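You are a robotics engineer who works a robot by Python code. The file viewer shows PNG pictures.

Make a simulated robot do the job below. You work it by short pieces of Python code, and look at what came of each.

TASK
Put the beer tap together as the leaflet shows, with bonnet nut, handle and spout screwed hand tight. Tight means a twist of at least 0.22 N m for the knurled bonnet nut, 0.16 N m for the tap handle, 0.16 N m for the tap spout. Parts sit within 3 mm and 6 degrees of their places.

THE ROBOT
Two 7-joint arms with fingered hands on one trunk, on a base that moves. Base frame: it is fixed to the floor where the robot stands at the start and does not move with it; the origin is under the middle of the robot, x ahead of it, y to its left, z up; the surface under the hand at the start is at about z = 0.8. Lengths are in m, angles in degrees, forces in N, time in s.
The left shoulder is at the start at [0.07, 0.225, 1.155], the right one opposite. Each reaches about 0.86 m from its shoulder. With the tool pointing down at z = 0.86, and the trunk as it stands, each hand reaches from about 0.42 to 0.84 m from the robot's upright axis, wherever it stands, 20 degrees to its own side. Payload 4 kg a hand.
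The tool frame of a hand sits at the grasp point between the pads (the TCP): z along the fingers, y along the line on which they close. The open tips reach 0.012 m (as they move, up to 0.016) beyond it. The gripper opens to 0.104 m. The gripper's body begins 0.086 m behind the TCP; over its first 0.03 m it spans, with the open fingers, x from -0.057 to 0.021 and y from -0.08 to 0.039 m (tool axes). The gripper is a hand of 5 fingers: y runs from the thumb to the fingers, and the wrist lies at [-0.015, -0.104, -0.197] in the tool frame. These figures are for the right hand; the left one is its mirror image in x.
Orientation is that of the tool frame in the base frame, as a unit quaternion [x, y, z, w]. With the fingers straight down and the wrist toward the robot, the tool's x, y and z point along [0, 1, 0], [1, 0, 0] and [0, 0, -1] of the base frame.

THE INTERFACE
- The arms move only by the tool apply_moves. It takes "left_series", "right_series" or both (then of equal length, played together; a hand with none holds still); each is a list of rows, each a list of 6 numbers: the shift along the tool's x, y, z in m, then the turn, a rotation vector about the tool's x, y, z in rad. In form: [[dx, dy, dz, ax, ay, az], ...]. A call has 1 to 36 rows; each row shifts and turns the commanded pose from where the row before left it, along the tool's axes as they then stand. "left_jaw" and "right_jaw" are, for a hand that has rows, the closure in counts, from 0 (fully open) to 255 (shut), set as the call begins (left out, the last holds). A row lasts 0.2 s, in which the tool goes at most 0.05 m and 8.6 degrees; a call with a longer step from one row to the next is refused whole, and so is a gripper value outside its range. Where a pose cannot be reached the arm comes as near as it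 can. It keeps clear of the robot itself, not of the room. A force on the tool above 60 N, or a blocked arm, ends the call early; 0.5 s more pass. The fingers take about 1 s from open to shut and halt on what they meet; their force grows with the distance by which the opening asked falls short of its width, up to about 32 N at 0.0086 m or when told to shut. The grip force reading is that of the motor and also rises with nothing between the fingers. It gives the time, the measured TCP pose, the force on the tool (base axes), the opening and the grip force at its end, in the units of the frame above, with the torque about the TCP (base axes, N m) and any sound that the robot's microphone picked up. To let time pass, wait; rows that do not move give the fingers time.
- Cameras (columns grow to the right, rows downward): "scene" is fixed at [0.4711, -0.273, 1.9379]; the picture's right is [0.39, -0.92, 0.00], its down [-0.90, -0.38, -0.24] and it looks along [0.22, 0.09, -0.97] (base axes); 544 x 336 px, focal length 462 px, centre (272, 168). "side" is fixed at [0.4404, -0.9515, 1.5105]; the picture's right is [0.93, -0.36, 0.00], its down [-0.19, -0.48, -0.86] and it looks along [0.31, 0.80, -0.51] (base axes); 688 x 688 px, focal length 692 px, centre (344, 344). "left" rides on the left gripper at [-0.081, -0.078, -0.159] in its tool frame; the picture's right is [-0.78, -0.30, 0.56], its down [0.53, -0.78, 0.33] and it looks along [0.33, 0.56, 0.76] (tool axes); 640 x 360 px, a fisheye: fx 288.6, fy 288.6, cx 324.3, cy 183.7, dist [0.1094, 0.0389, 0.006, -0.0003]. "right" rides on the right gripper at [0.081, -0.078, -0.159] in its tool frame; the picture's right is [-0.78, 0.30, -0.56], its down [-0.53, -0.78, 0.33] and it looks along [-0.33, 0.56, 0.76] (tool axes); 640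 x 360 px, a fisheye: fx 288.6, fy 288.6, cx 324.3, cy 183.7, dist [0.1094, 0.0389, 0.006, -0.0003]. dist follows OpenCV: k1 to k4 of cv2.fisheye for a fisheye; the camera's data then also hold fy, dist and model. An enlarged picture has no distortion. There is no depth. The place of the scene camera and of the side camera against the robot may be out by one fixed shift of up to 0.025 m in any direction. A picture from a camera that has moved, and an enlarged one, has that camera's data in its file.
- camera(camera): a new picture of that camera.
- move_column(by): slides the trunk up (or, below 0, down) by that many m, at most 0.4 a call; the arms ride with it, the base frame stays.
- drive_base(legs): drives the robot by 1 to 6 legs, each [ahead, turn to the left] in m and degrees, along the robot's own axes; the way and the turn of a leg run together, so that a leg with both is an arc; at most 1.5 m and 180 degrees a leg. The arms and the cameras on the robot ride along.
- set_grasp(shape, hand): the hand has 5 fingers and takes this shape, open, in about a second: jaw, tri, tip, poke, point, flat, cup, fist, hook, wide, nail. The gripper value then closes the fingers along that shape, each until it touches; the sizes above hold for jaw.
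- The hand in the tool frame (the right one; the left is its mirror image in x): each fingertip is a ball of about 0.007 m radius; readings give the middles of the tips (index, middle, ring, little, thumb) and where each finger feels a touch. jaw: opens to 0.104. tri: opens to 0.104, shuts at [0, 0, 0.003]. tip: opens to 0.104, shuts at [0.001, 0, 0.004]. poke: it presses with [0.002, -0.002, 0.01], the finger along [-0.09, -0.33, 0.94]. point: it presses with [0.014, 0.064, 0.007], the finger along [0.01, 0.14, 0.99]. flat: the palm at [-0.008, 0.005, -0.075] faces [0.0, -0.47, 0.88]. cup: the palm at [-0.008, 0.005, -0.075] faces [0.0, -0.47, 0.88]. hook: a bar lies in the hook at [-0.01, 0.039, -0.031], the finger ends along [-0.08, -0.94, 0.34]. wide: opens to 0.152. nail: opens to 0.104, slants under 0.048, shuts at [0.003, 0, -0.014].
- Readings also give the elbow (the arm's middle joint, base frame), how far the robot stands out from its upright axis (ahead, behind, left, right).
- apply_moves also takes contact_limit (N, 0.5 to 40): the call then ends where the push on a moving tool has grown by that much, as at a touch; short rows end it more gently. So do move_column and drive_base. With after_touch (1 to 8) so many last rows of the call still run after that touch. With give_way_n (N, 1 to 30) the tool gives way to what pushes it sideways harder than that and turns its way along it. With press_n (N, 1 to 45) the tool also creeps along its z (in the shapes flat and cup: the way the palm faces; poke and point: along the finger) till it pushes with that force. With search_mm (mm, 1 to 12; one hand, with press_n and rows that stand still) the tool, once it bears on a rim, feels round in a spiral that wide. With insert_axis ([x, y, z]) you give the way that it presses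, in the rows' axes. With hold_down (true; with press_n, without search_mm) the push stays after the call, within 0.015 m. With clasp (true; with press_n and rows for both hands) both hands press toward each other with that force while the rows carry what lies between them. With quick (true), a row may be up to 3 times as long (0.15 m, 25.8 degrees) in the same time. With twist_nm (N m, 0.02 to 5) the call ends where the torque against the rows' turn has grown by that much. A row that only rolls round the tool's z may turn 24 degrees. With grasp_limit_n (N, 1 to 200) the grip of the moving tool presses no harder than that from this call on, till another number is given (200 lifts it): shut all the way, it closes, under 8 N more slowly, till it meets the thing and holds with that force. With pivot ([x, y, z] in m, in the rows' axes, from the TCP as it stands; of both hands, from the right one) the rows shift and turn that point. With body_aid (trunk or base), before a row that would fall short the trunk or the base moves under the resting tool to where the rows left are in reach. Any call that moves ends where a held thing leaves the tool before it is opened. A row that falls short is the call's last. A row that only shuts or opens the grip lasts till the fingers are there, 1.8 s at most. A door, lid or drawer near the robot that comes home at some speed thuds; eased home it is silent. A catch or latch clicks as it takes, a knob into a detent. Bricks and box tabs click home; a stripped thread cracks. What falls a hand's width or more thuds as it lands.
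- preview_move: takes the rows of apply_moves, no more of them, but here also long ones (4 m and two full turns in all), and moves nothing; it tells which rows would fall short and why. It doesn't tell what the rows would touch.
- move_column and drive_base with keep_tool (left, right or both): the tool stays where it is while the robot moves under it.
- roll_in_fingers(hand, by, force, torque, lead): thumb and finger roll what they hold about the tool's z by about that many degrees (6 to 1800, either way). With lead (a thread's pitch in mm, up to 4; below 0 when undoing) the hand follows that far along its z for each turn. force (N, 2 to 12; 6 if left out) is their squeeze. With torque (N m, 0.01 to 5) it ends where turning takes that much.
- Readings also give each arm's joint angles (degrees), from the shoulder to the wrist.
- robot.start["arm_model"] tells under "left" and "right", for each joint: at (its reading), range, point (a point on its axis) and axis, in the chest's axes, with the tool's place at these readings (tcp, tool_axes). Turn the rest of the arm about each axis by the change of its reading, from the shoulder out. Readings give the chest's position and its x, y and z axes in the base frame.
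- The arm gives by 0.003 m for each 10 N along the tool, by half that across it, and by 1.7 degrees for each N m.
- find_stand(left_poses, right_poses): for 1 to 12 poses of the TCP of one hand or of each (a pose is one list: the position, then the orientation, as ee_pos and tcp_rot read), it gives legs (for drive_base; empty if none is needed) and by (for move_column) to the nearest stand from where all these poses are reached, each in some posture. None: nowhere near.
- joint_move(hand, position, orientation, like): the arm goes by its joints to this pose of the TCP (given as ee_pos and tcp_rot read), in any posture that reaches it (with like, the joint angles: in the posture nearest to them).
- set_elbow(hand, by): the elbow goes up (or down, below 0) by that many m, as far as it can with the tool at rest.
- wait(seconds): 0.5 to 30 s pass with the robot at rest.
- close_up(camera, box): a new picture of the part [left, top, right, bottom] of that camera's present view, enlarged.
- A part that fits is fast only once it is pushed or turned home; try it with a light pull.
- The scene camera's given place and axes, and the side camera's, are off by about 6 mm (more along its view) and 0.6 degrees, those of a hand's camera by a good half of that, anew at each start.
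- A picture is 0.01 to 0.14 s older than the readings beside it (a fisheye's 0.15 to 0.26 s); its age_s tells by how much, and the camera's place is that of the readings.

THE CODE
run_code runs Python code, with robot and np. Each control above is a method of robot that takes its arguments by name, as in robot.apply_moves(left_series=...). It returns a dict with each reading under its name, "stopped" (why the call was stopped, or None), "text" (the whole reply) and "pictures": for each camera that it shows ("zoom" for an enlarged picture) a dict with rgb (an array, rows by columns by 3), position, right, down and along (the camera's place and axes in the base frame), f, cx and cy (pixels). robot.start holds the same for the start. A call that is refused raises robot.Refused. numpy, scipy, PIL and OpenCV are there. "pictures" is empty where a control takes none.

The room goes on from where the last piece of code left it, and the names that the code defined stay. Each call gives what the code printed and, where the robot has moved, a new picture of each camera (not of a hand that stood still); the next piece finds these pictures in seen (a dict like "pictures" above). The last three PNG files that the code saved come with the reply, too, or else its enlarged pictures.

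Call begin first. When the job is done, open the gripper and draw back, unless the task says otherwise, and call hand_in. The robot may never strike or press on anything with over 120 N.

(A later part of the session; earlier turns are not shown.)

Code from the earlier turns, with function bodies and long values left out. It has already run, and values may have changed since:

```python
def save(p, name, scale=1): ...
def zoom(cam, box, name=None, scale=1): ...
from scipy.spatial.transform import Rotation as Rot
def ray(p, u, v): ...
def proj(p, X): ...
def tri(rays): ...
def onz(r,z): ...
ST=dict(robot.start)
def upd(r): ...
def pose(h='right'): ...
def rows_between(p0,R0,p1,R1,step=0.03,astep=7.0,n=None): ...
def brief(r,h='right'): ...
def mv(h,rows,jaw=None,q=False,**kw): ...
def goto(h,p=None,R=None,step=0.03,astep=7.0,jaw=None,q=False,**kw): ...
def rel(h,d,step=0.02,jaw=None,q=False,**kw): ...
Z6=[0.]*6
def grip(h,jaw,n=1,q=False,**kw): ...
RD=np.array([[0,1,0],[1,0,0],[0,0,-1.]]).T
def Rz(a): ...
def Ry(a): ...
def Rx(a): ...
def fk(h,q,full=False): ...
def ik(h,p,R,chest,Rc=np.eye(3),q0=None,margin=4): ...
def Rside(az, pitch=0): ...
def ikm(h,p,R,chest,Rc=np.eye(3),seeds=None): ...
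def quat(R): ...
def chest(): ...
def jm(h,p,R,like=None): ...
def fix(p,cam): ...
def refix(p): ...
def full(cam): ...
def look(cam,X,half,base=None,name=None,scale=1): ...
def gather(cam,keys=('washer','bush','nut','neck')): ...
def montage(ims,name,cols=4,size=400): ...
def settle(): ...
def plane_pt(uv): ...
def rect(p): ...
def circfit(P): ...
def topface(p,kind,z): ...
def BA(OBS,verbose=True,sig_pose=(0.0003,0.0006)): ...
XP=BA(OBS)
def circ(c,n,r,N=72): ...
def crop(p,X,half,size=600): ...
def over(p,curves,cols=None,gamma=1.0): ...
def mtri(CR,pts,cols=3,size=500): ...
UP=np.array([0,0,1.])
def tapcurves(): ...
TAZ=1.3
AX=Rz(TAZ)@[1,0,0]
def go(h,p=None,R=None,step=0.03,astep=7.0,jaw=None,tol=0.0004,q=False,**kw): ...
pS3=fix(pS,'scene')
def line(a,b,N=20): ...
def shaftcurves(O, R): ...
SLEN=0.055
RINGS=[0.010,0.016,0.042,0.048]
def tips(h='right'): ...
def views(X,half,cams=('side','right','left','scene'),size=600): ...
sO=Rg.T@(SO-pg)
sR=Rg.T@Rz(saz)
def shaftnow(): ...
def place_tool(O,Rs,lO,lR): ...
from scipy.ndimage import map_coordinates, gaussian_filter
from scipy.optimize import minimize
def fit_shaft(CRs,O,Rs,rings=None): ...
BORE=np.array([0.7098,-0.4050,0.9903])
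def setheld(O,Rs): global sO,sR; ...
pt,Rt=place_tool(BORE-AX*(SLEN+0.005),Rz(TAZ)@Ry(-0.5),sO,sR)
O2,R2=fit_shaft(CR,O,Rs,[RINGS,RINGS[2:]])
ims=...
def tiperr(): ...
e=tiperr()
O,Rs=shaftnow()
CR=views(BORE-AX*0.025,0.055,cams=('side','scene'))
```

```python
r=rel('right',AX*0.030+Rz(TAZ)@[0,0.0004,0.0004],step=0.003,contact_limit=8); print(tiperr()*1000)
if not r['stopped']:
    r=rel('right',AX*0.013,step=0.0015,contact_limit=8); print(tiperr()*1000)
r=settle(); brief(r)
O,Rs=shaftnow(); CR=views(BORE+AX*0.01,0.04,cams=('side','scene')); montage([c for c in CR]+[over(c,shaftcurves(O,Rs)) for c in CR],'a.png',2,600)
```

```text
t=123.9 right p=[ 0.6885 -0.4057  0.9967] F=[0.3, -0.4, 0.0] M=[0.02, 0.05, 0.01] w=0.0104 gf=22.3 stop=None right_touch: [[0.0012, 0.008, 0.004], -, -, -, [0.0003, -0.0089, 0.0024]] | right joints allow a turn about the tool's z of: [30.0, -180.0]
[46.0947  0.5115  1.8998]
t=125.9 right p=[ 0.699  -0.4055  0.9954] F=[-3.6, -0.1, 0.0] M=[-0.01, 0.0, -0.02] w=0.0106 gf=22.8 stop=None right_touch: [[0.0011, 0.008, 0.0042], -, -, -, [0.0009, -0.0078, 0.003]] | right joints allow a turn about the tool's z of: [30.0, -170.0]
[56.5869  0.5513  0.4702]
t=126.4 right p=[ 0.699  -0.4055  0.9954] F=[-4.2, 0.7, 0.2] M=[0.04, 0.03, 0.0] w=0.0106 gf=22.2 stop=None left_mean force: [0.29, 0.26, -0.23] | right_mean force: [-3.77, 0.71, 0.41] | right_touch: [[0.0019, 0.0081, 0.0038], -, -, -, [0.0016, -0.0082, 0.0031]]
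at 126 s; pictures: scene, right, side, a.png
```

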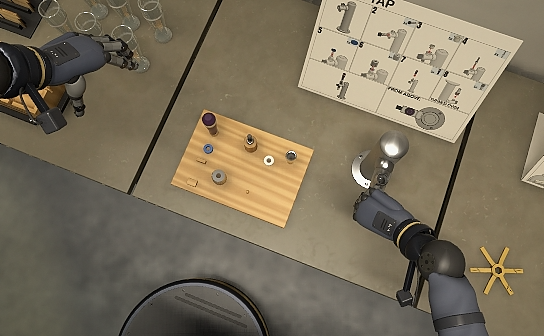

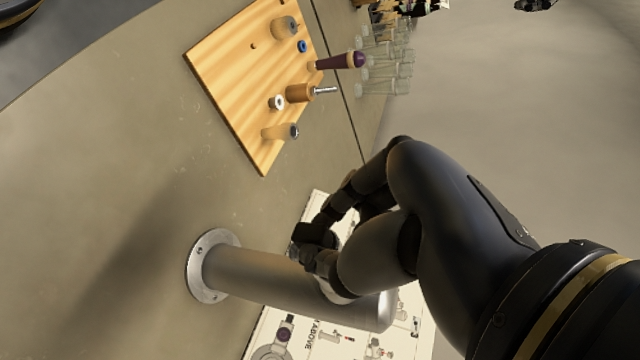

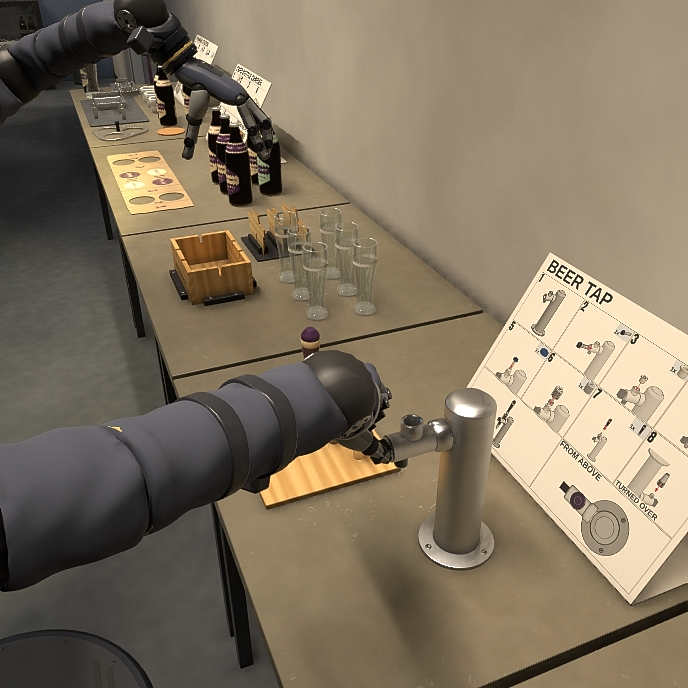

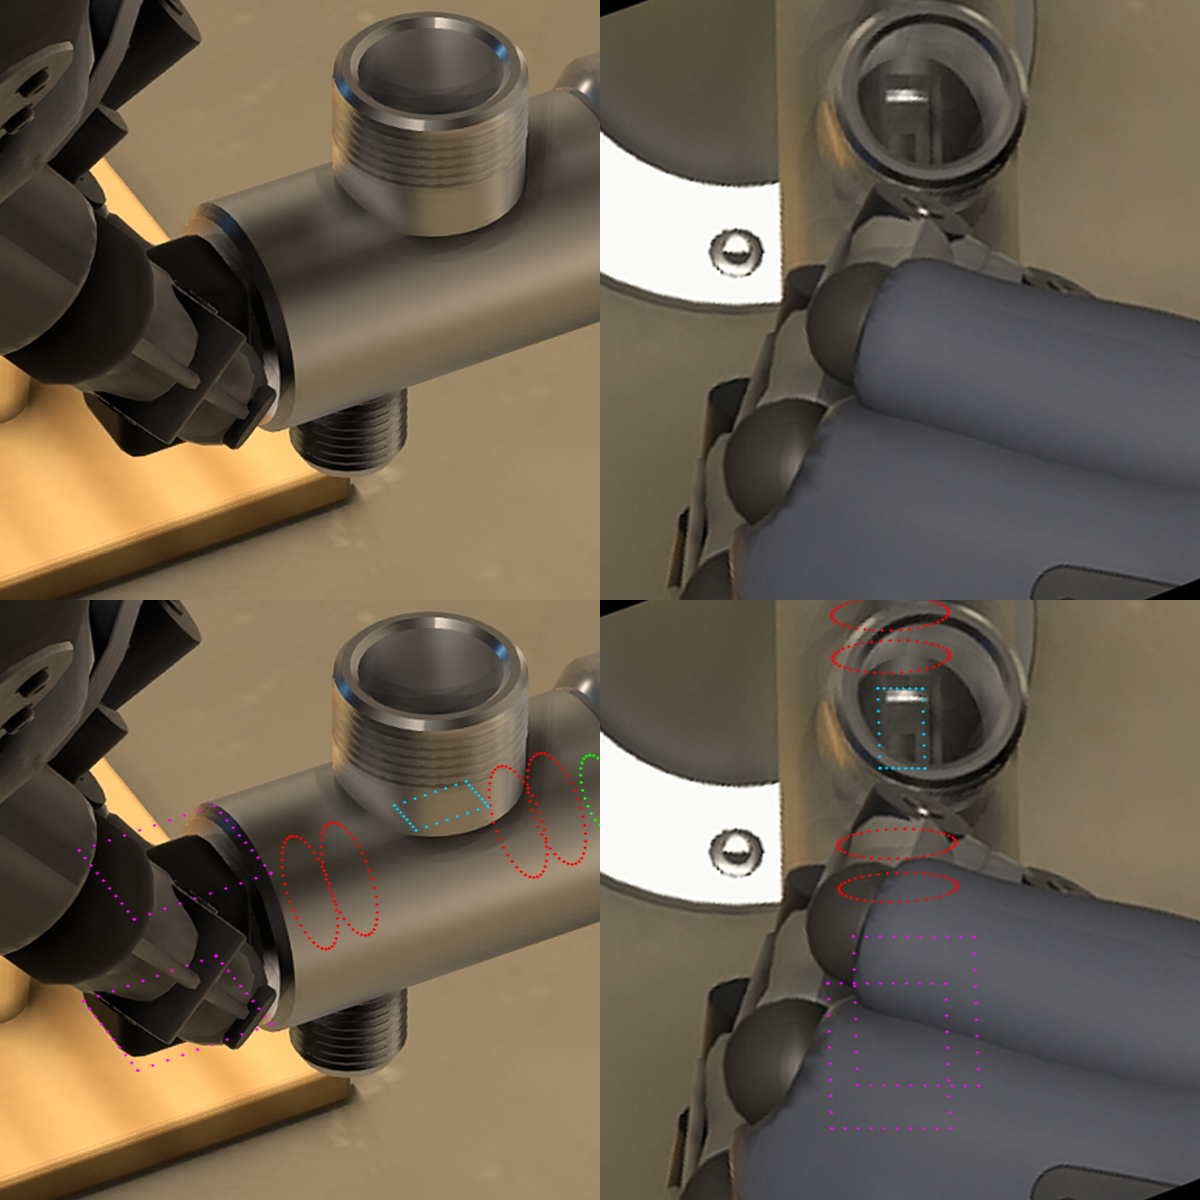

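```python
r=rel('right',AX*0.003,step=0.0005,contact_limit=6); r=settle(); brief(r); print(tiperr()*1000)
r=rel('right',-AX*0.002,step=0.001); r=settle(); brief(r)
r=grip('right',170,n=3)
r=rel('right',[-0.04,0,0.03],step=0.01); settle()
CR=views(BORE+AX*0.01,0.04,cams=('side','scene','right')); montage([over(c,shaftcurves(BORE,Rz(TAZ))[2:],gamma=0.7) for c in CR],'a.png',2,600)
```

```text
t=128.1 right p=[ 0.7004 -0.4058  0.9958] F=[-7.9, 0.5, -0.8] M=[0.01, 0.03, -0.07] w=0.0112 gf=22.4 stop=None right_touch: [[0.0014, 0.0078, 0.0027], -, -, -, [0.0013, -0.0075, 0.0023]] | right joints allow a turn about the tool's z of: [30.0, -170.0]
t=128.7 right p=[ 0.7004 -0.4058  0.9958] F=[-8.6, -0.5, -0.8] M=[-0.01, 0.01, -0.04] w=0.0112 gf=22.0 stop=None left_mean force: [0.3, 0.13, 0.03] | right_mean force: [-8.47, -0.22, -1.18] | right_touch: [[0.0018, 0.0082, 0.0026], -, -, -, [0.0024, -0.0078, 0.0028]]
[57.9811  0.0937  0.8704]
t=129.1 right p=[ 0.7003 -0.4057  0.9956] F=[-7.5, -1.2, 0.5] M=[0.0, 0.03, -0.07] w=0.0112 gf=22.2 stop=None right_touch: [[0.0025, 0.0081, 0.0036], -, -, -, [0.0022, -0.0083, 0.003]] | right joints allow a turn about the tool's z of: [30.0, -170.0]
t=129.6 right p=[ 0.7003 -0.4057  0.9957] F=[-6.6, -2.1, 0.2] M=[-0.01, 0.02, -0.04] w=0.0112 gf=22.1 stop=None left_mean force: [0.26, -0.01, 0.11] | right_mean force: [-7.15, -0.63, -0.51] | right_touch: [[0.0021, 0.0083, 0.0028], -, -, -, [0.0022, -0.0075, 0.0037]]
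t=132.7 right p=[ 0.699  -0.4043  0.9974] F=[0.5, -0.7, -0.2] M=[-0.04, 0.03, 0.03] w=0.0343 gf=0.0 stop=None left_mean force: [-0.07, -0.09, -0.17] | right_mean force: [-0.31, 0.12, -0.08] | right joints allow a turn about the tool's z of: [30.0, -170.0]
t=134.1 right p=[ 0.6637 -0.4058  1.0266] F=[-0.7, -0.1, -0.1] M=[0.0, 0.01, -0.01] w=0.0343 gf=0.2 stop=None right joints allow a turn about the tool's z of: [30.0, -170.0]
at 135 s; pictures: scene, right, side, a.png
```

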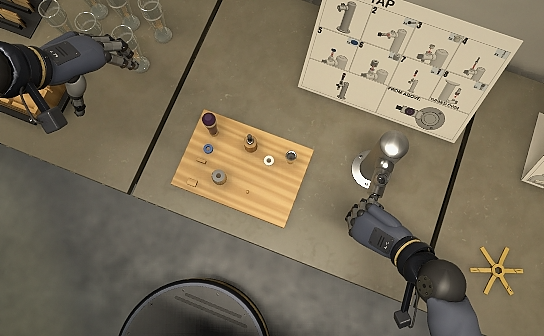

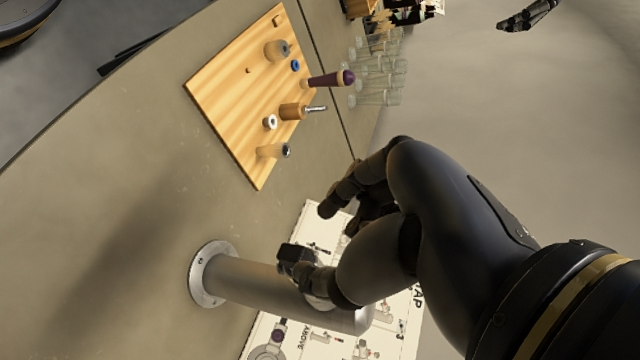

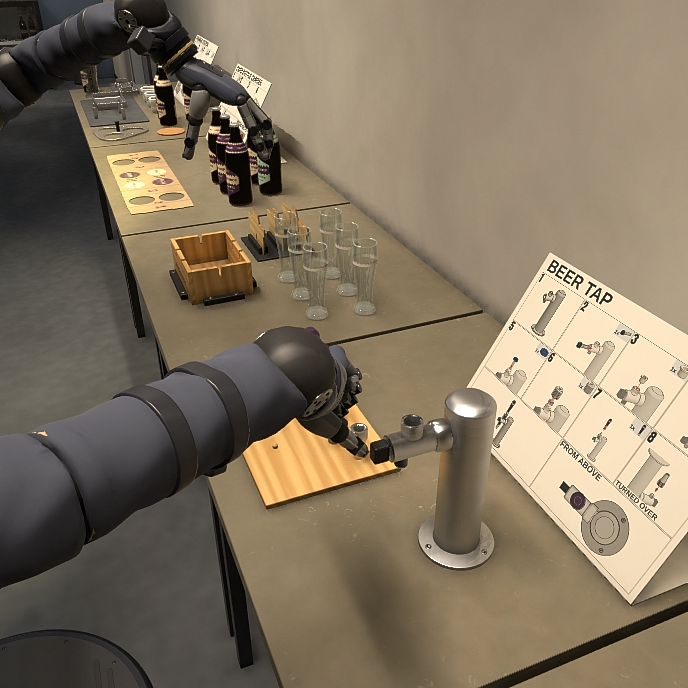

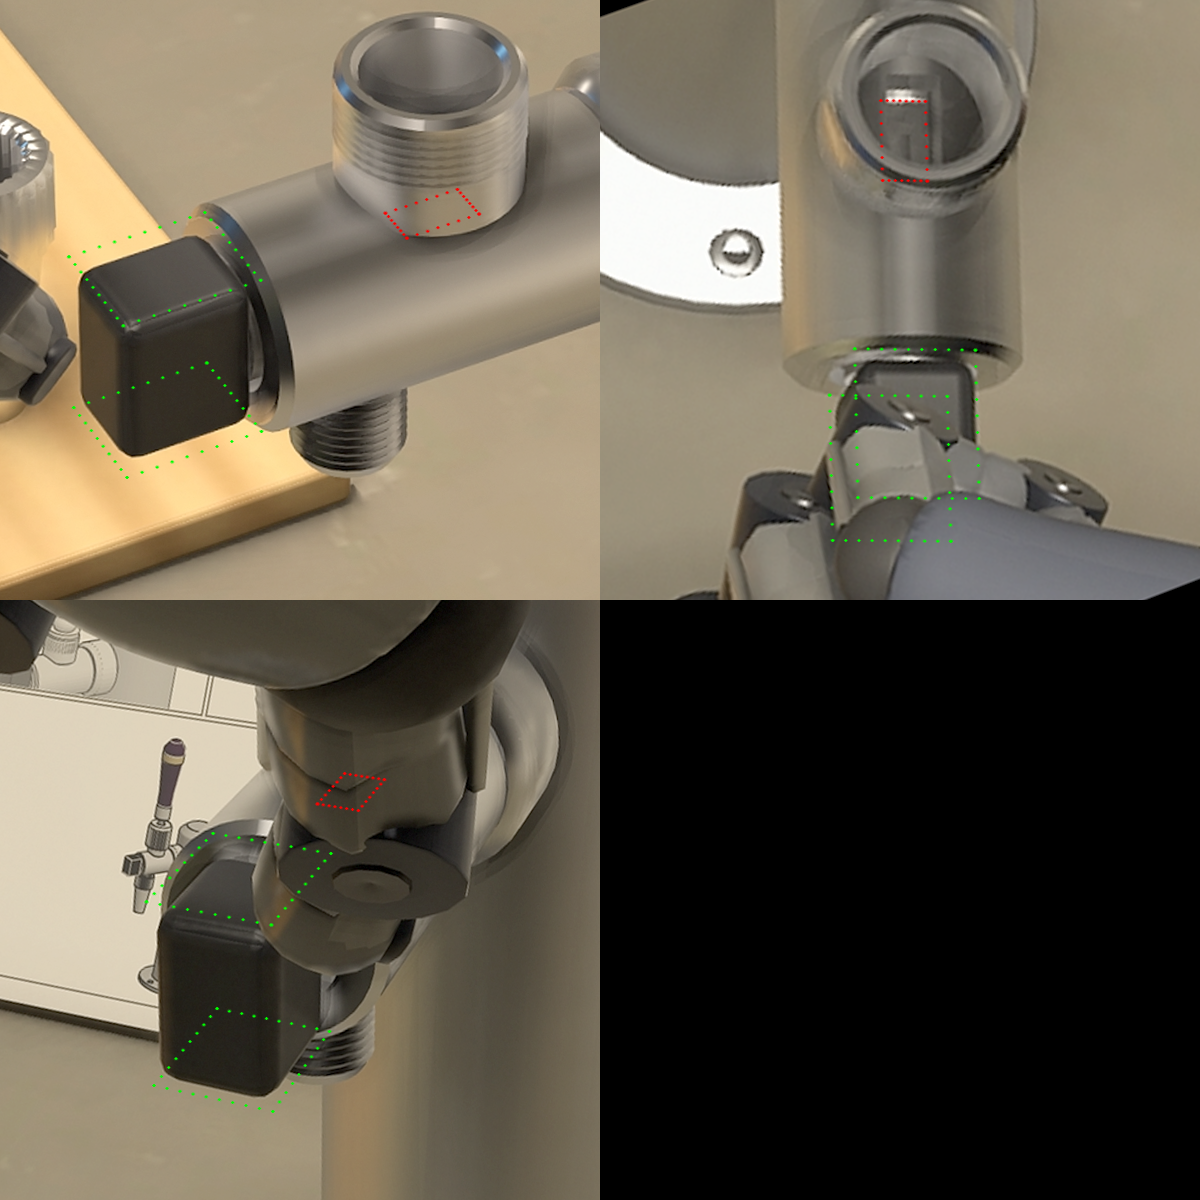

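```python
def go1(h,p=None,R=None,step=0.03,astep=7.0,jaw=None,q=False,**kw):
    p0,R0=pose(h); p1=p0 if p is None else np.array(p,float)
    r=goto(h,p1,R,step,astep,jaw=jaw,q=True,**kw); st=r['stopped']; txt=[l for l in r['text'].split('\n') if 'reach' in l or 'sound' in l or 'heard' in l]
    settle()
    if not q: print(h,'p',pose(h)[0],'err',((pose(h)[0]-p1)*1000).round(1),'F',ST[h+'_mean force'],'q',ST[h+'_joint angles'],st,txt)
    return r
BUSH=XP['bush']; RB=Rz(38)@RD
go1('right',(0.66,-0.33,1.09),Rz(60)@RD)
go1('right',BUSH+[0,0,0.13],RB,jaw=160)
X=np.array([0.745,-0.155,0.85])
CR=views(X,0.075,cams=('side','right','left'),size=750)+[crop(pS3,X,0.075,750)]; montage(CR,'a.png',2,750)
```

```text
right p [ 0.6585 -0.3314  1.0902] err [-1.5 -1.4  0.2] F [0.02, 0.02, -0.05] q [124.5, 56.9, -122.3, 102.0, 122.9, -49.8, -26.5] None []
right p [ 0.7313 -0.1606  0.9573] err [-1.7  0.2 -0.2] F [-0.04, -0.59, -0.13] q [105.8, 25.3, -123.0, 91.2, 79.9, -31.9, 39.2] None []
at 140 s; pictures: scene, right, side, a.png
```

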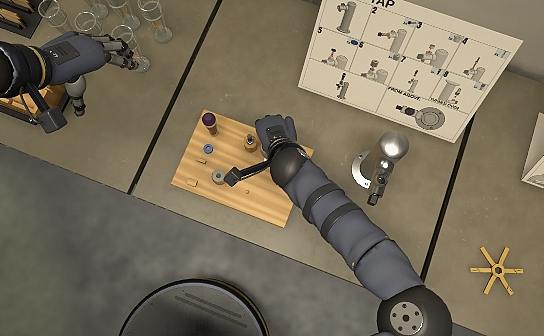

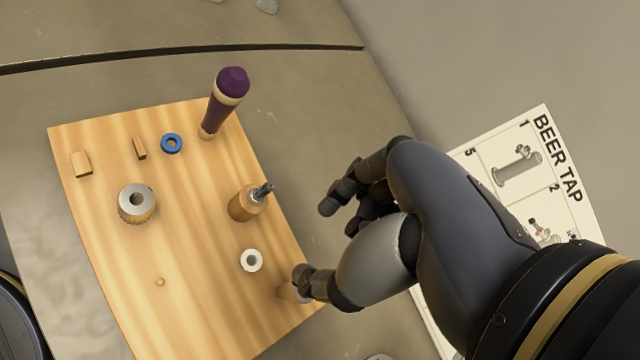

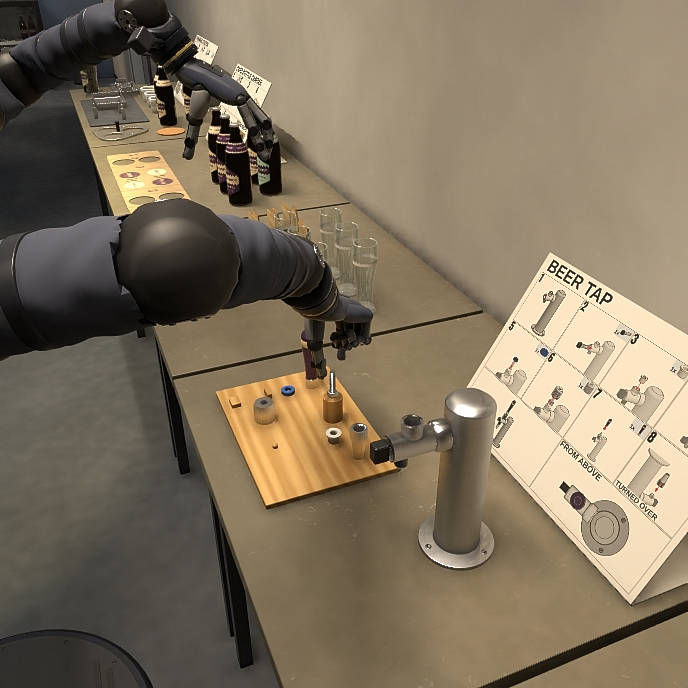

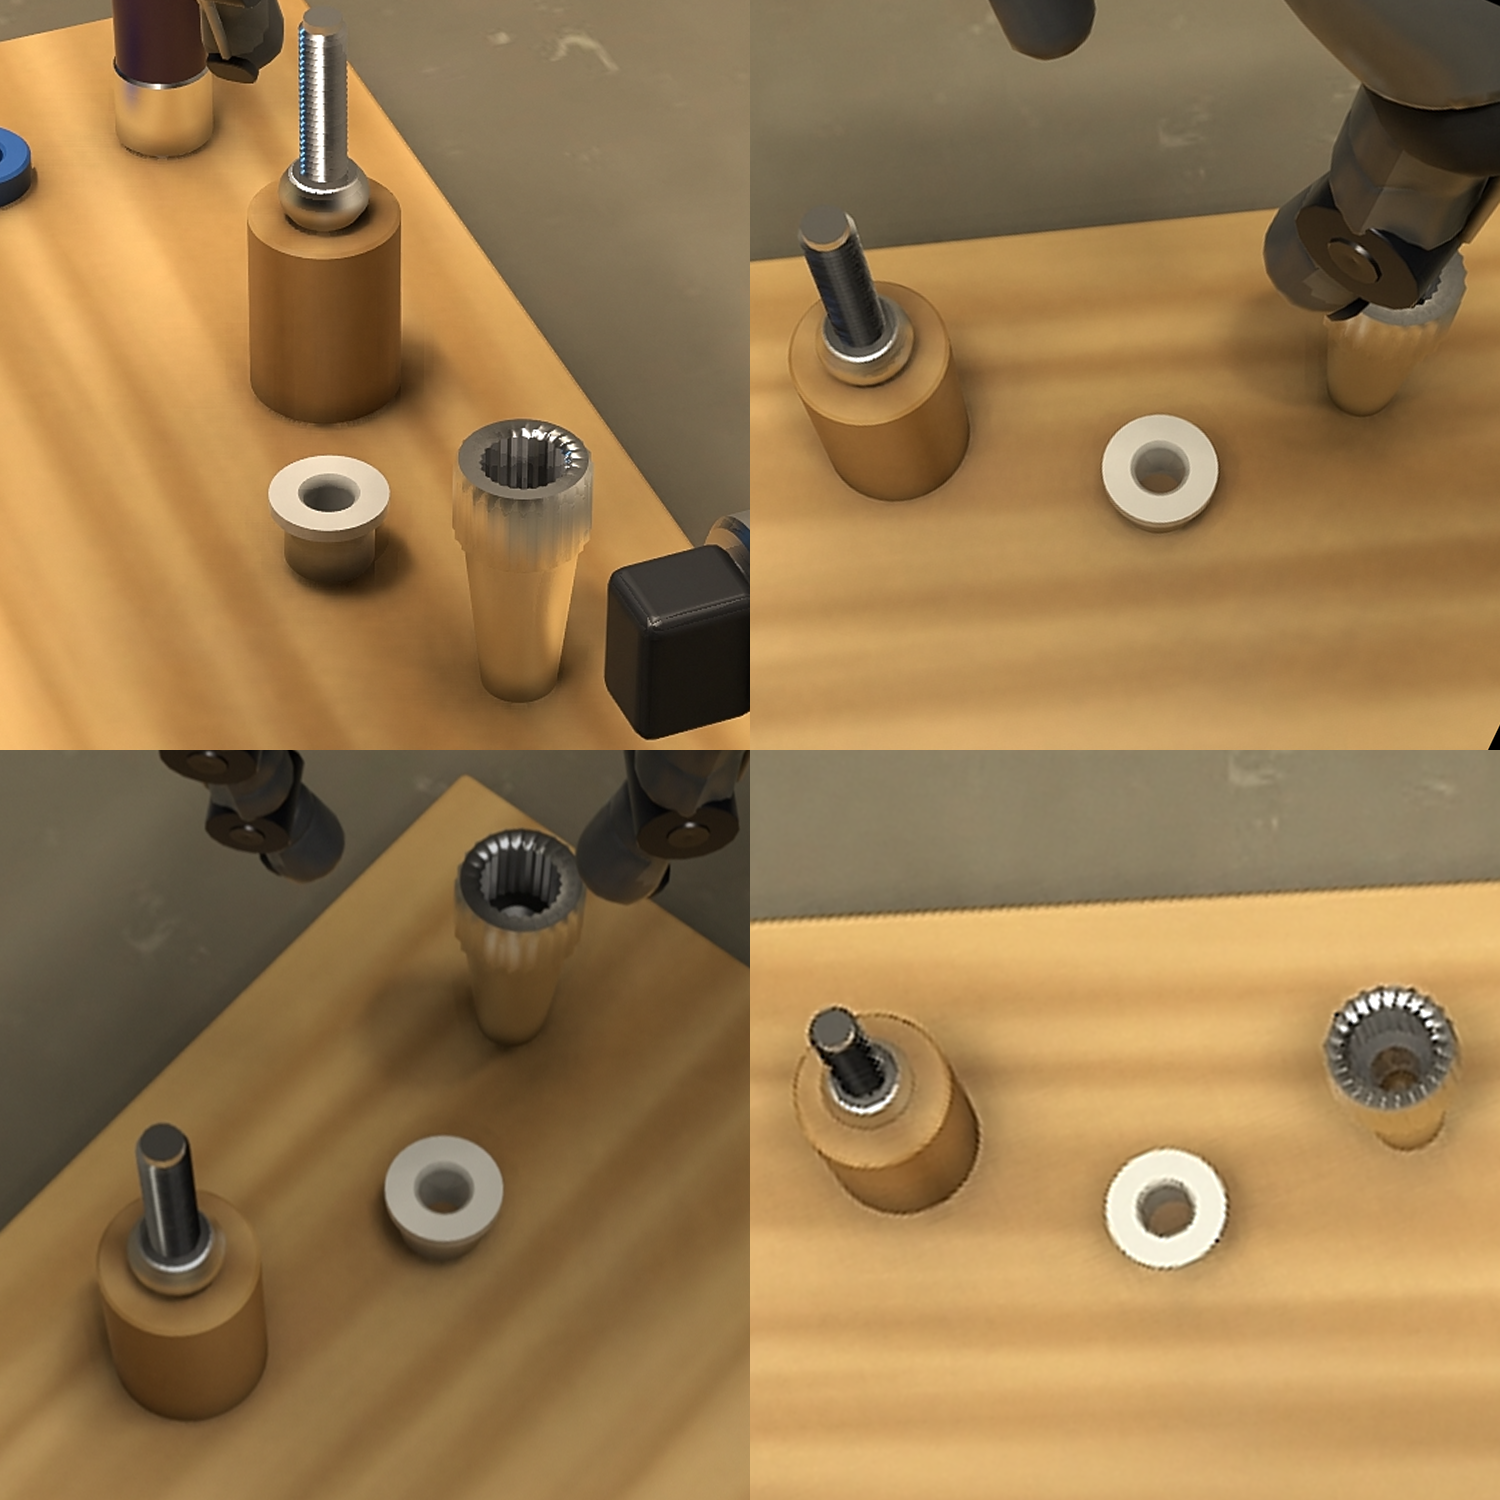

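```python
LEVT=mtri(CR,[(322,19),(826,228),(162,1143),(833,1027)],2,750)
SPT=mtri(CR,[(522,459),(520,880),(1391,1047)],2,750)
b_=mtri(CR,[(329,494),(1160,468),(444,1189),(1167,1208)],2,750)
def prof(top,ax,pr,N=48): return np.vstack([circ(np.array(top)-np.array(ax)*d,ax,r,N) for d,r in pr])
PBUSH=[(0,.0119),(.003,.0119),(.0165,.0085)]
PLEV=[(0,.004),(.040,.0075),(.044,.009)]
PSP=[(0,.012),(.016,.0132),(.056,.008)]
montage([over(c,[prof(BUSH,UP,PBUSH),prof(LEVT,UP,PLEV),prof(SPT,UP,PSP),prof(LEVT,UP,[(.049,.016),(.090,.016)])]) for c in CR],'a.png',2,750)
```

```text
[ 0.7523 -0.1051  0.9028] [0.21 0.15 0.55 0.72]
[ 0.7547 -0.2098  0.8665] [0.36 0.33 0.58]
[ 0.7326 -0.1615  0.8283] [0.31 0.44 0.65 0.43]
at 140 s; pictures: a.png
```

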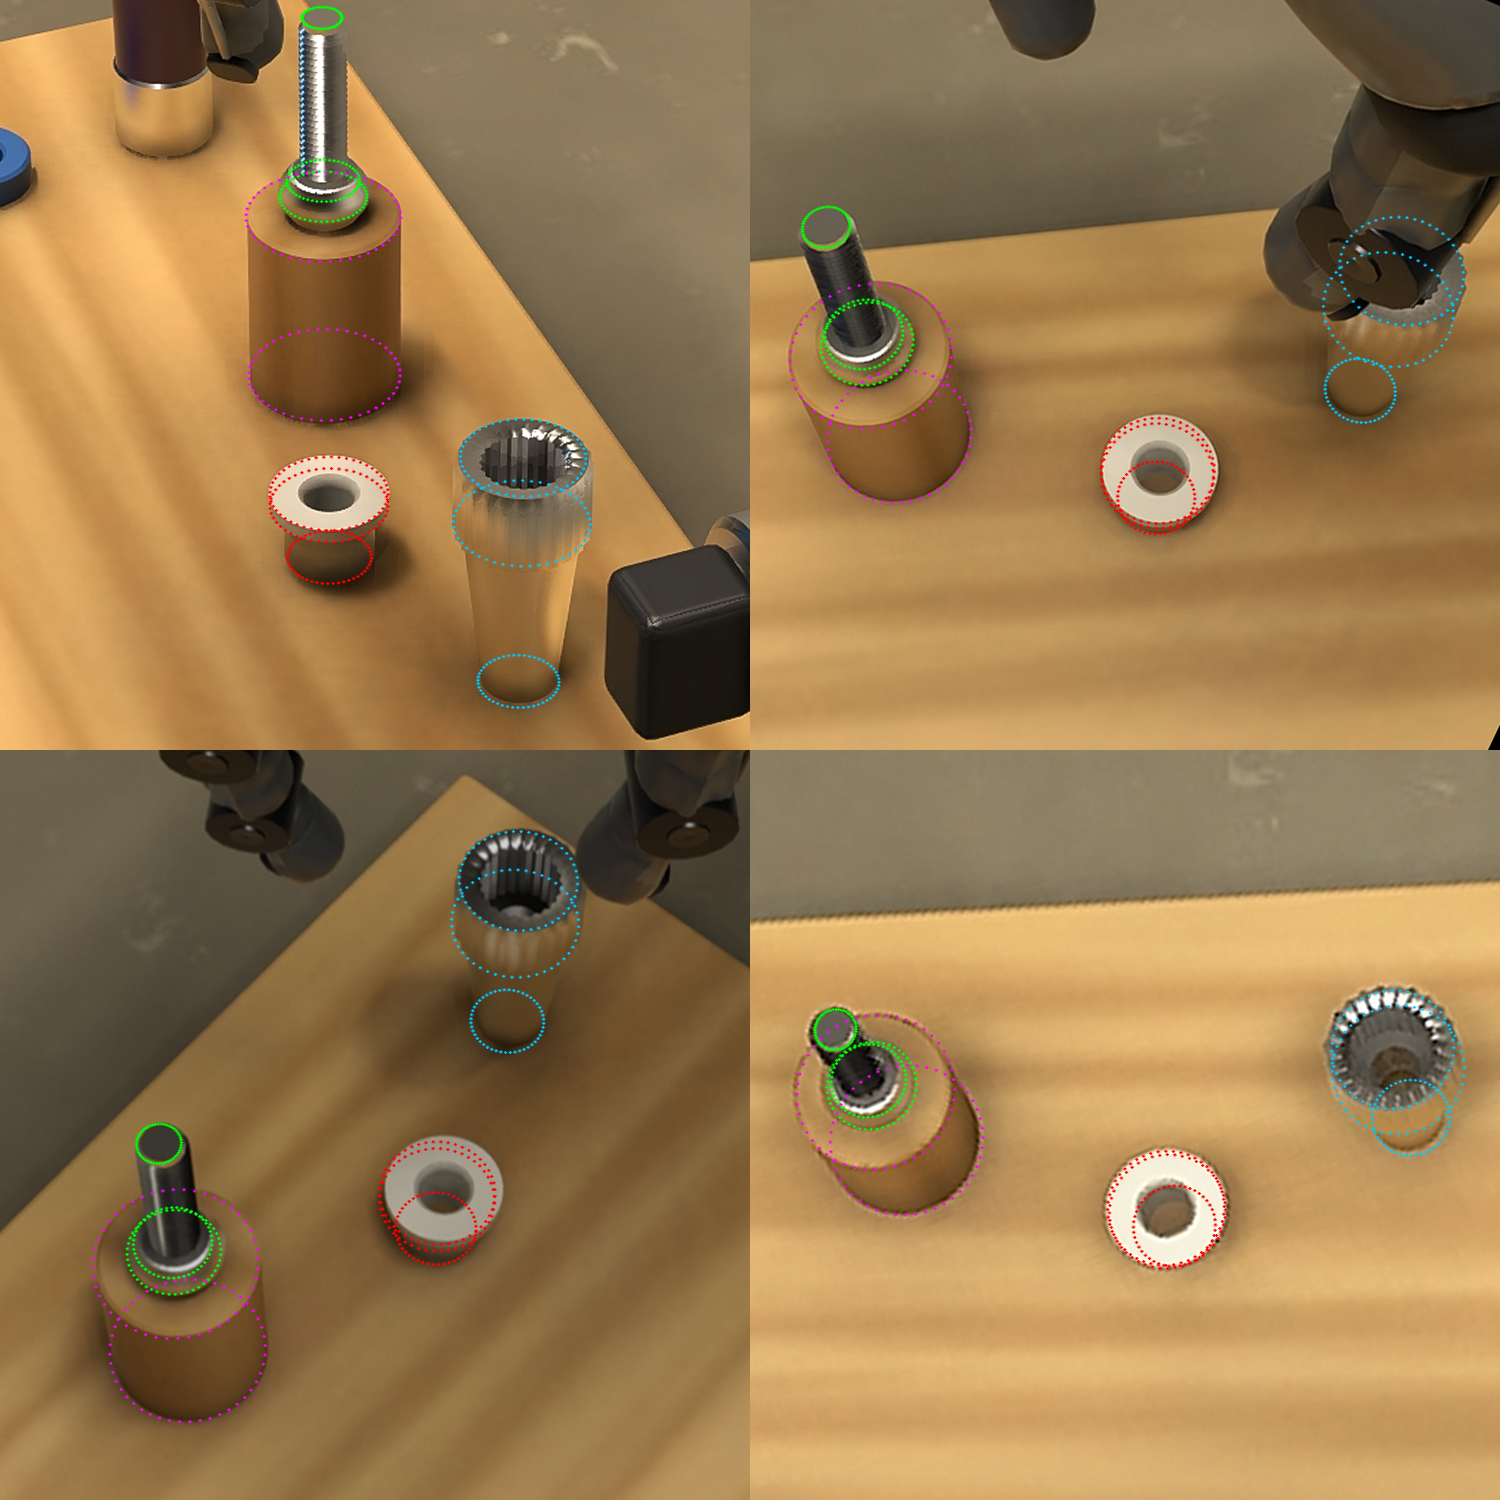

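```python
BUSH=np.array([0.7328,-0.1613,0.828])
PIN=np.array([0.0007,-0.0003,0.0035])
PG=BUSH-[0,0,0.0015]-RB@PIN
go1('right',PG+[0,0,0.03],RB,jaw=170,step=0.015,contact_limit=3)
CR1=views(BUSH+[0.01,0,0.03],0.07,cams=('side','left'))
go1('right',PG,RB,step=0.006,contact_limit=2.5)
print(tips()[[0,4]],tips()[[0,4]].mean(0)-BUSH)
CR=views(BUSH+[0.005,0,0.01],0.05,cams=('side','right')); montage(CR1+[over(c,[tips()[[0,4]]]) for c in CR],'a.png',2,600)
```

```text
right p [ 0.7332 -0.1632  0.8601] err [-0.3 -1.5  0.1] F [0.07, 0.24, 0.06] q [93.9, 22.8, -124.5, 85.0, 65.6, -26.1, 47.0] None []
right p [ 0.7349 -0.1601  0.8301] err [1.4 1.6 0.1] F [-0.19, -0.23, -0.03] q [89.0, 22.2, -122.2, 81.5, 64.0, -25.9, 45.4] None []
[[ 0.7536 -0.1452  0.8263]
 [ 0.7157 -0.1755  0.8266]] [ 0.0018  0.0009 -0.0015]
at 147 s; pictures: scene, right, side, a.png
```

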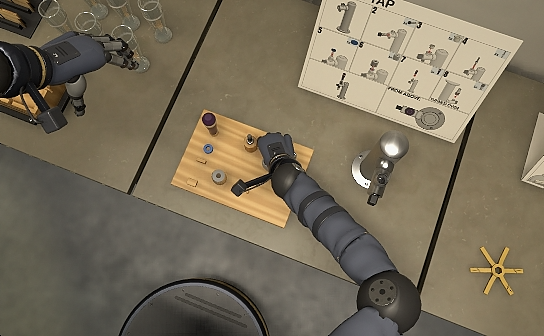

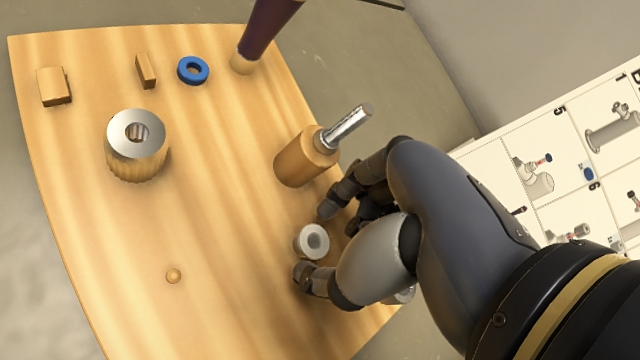

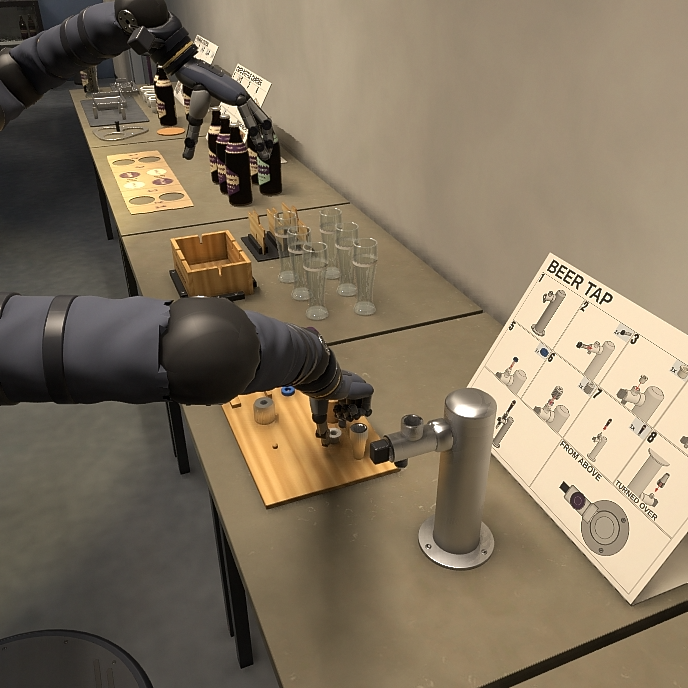

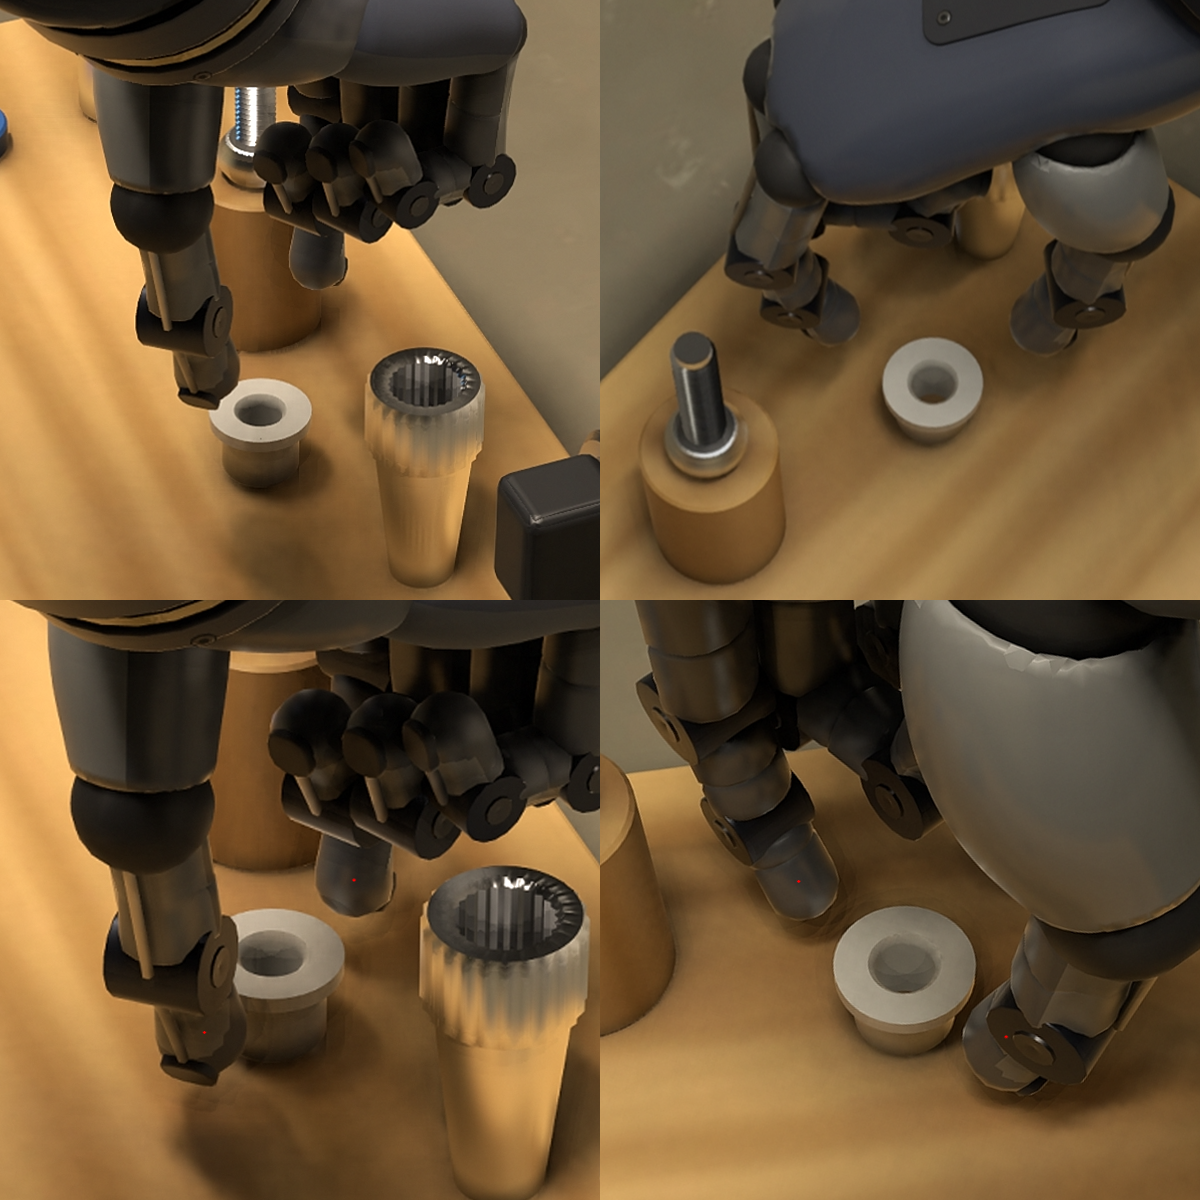

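```python
print(robot.preview_move(right_series=[Z6])['text'])
mv('right',[[0.0003,-0.0018,0,0,0,0]]); settle()
print(tips()[[0,4]].mean(0)-BUSH)
r=grip('right',255,n=3,grasp_limit_n=6); print(ST['right_fingertips'])
pg,Rg=pose(); bO=Rg.T@(BUSH-pg); bA=Rg.T@UP
CR1=views(BUSH+[0.0,0,0.0],0.035,cams=('side','right'))
rel('right',[0,0,0.016],step=0.004); settle()
def held(lO,lA,h='right'):
    p,R=pose(h); return p+R@lO,R@lA
O,A_=held(bO,bA)
CR=views(O,0.035,cams=('side','right')); montage([over(c,[prof(BUSH,UP,PBUSH)]) for c in CR1]+[over(c,[prof(O,A_,PBUSH)]) for c in CR],'a.png',2,600)
```

```text
every row is in reach
right fingertips at the last pose, as now bent (base frame): [[0.754, -0.145, 0.826], [0.738, -0.168, 0.877], [0.745, -0.184, 0.885], [0.751, -0.193, 0.891], [0.715, -0.175, 0.827]]
t=147.2 right p=[ 0.7334 -0.16    0.8289] F=[0.3, -0.7, 0.2] M=[0.03, 0.02, 0.0] w=0.0337 gf=0.1 stop=None right joints allow a turn about the tool's z of: [130.0, 0.0]
[ 0.0004  0.0009 -0.0028]
t=149.2 right p=[ 0.7335 -0.1601  0.829 ] F=[-0.1, 0.6, 0.3] M=[-0.01, 0.01, -0.01] w=0.0178 gf=6.1 stop=None left_mean force: [-0.03, 0.02, 0.0] | right_mean force: [-0.03, 0.02, 0.25] | right_touch: [[-0.0001, 0.0119, 0.0033], -, -, -, [-0.0001, -0.0111, 0.0028]] | right joints allow a turn about the tool's z of: [130.0, 0.0]
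[[0.0001, 0.017, 0.004], [-0.008, -0.0035, -0.0518], [-0.0254, -0.0069, -0.0614], [-0.0354, -0.0067, -0.0658], [-0.0003, -0.0168, 0.0032]]
t=150.6 right p=[ 0.7327 -0.1601  0.846 ] F=[0.3, -0.2, -0.2] M=[0.01, -0.02, -0.01] w=0.0178 gf=5.4 stop=None right_touch: [[0.0003, 0.0121, 0.0038], -, -, -, [0.0005, -0.0119, 0.0032]] | right joints allow a turn about the tool's z of: [140.0, 0.0]
at 151 s; pictures: scene, right, side, a.png
```

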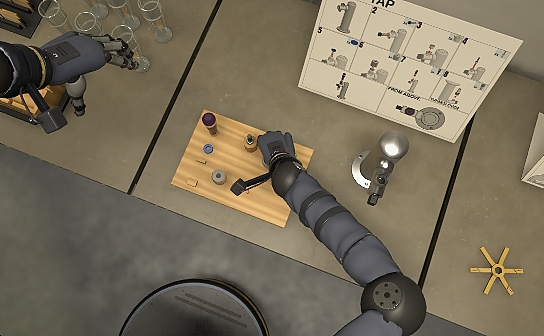

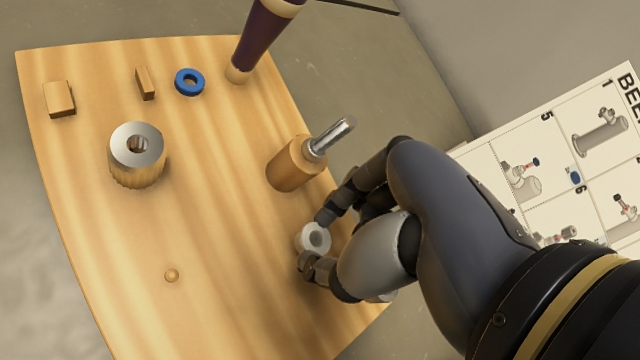

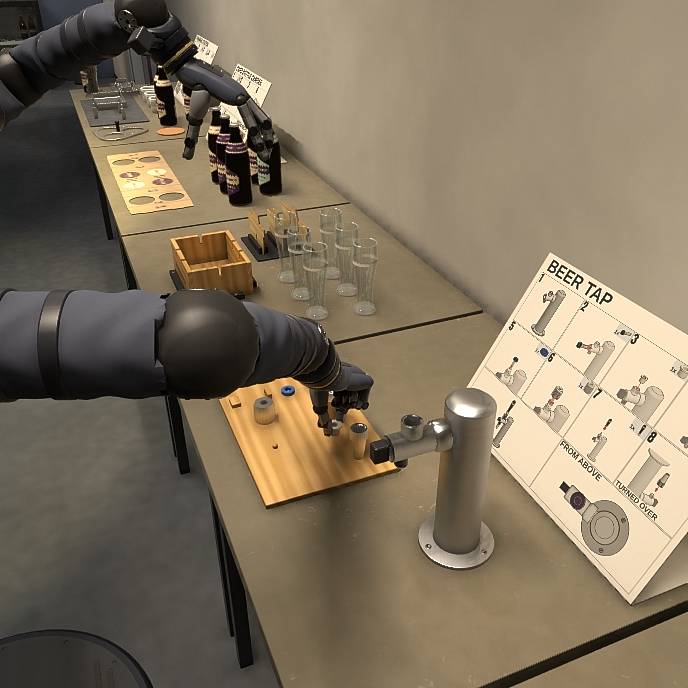

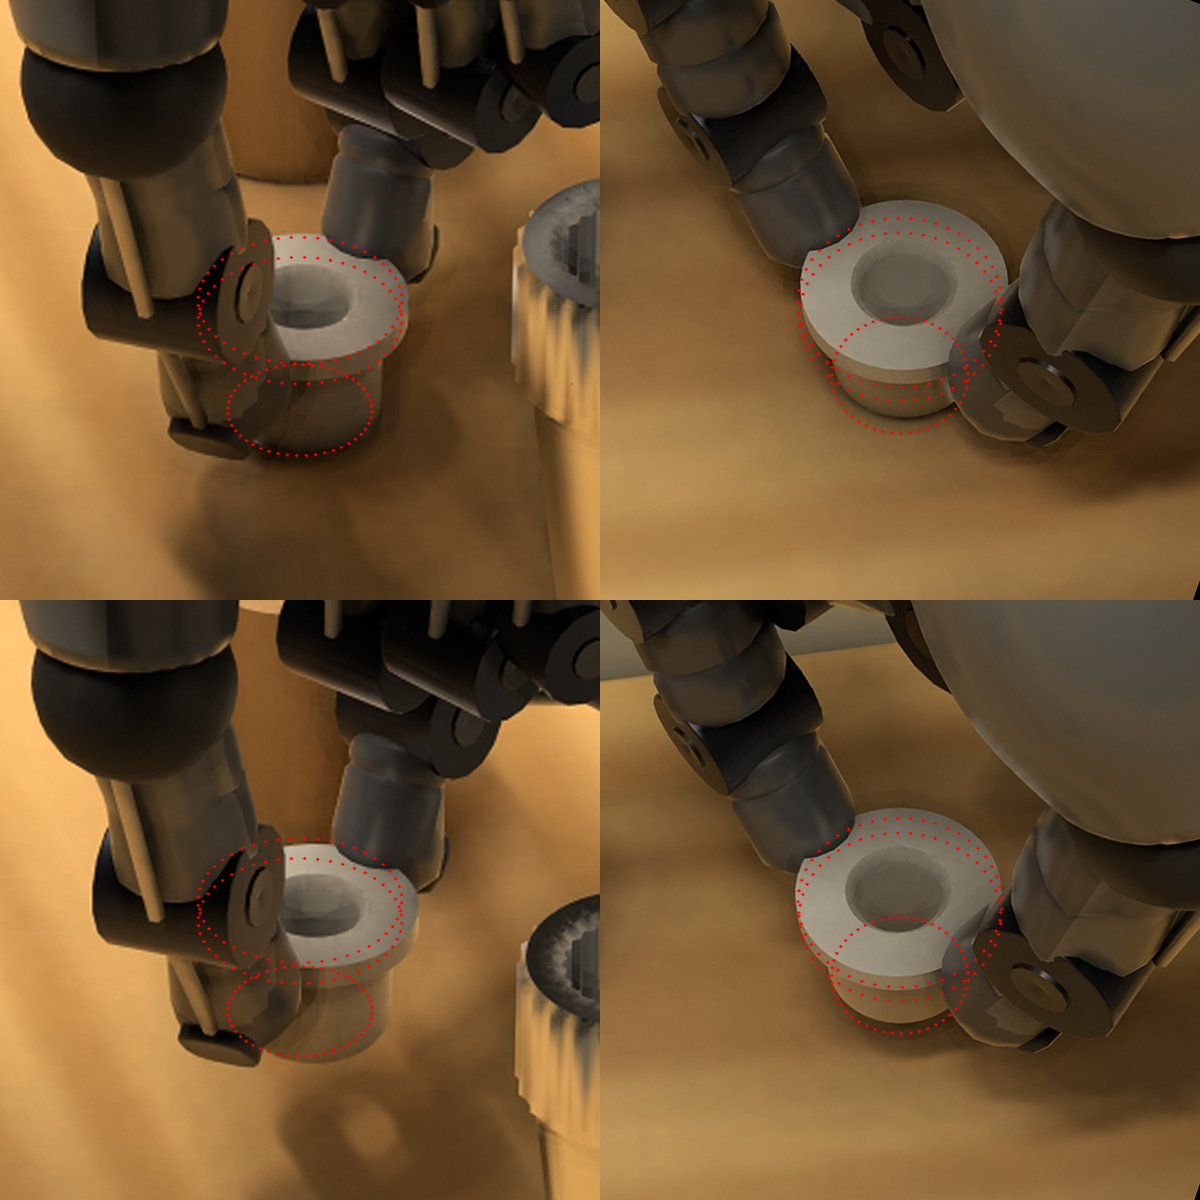

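```python
NECK=np.array([0.7396,-0.4045,1.0225])
bO=np.array([0.0,0.0,0.0012])
rel('right',[0,0,0.10],step=0.02,q=True)
go1('right',(0.70,-0.25,1.07),RB,step=0.025)
go1('right',NECK+[0,0,0.045],RB,step=0.02)
rel('right',[0,0,-0.02],step=0.005); settle()
O,A_=held(bO,bA); print(O-NECK)
CR=views(NECK+[0,0,0.01],0.035,cams=('side','right','scene','left'))
montage([over(c,[prof(O,A_,PBUSH)]+tapcurves()[:2]) for c in CR],'a.png',2,600)
```

```text
right p [ 0.7011 -0.2509  1.0678] err [ 1.1 -0.9 -2.2] F [0.37, 0.42, 0.16] q [116.5, 44.0, -115.8, 102.1, 94.1, -44.8, 22.0] None []
right p [ 0.7399 -0.4036  1.0678] err [0.3 0.9 0.3] F [-0.33, -0.14, -0.04] q [111.3, 57.7, -111.2, 88.2, 108.1, -50.6, -11.2] None []
t=158.8 right p=[ 0.7402 -0.4033  1.0467] F=[0.2, 0.1, -0.7] M=[0.01, 0.01, -0.04] w=0.0196 gf=6.4 stop=None right_touch: [[0.0013, 0.0124, 0.0043], -, -, -, [0.0001, -0.0121, 0.0029]] | right joints allow a turn about the tool's z of: [190.0, -90.0]
[0.0005 0.0014 0.0231]
at 159 s; pictures: scene, right, side, a.png
```

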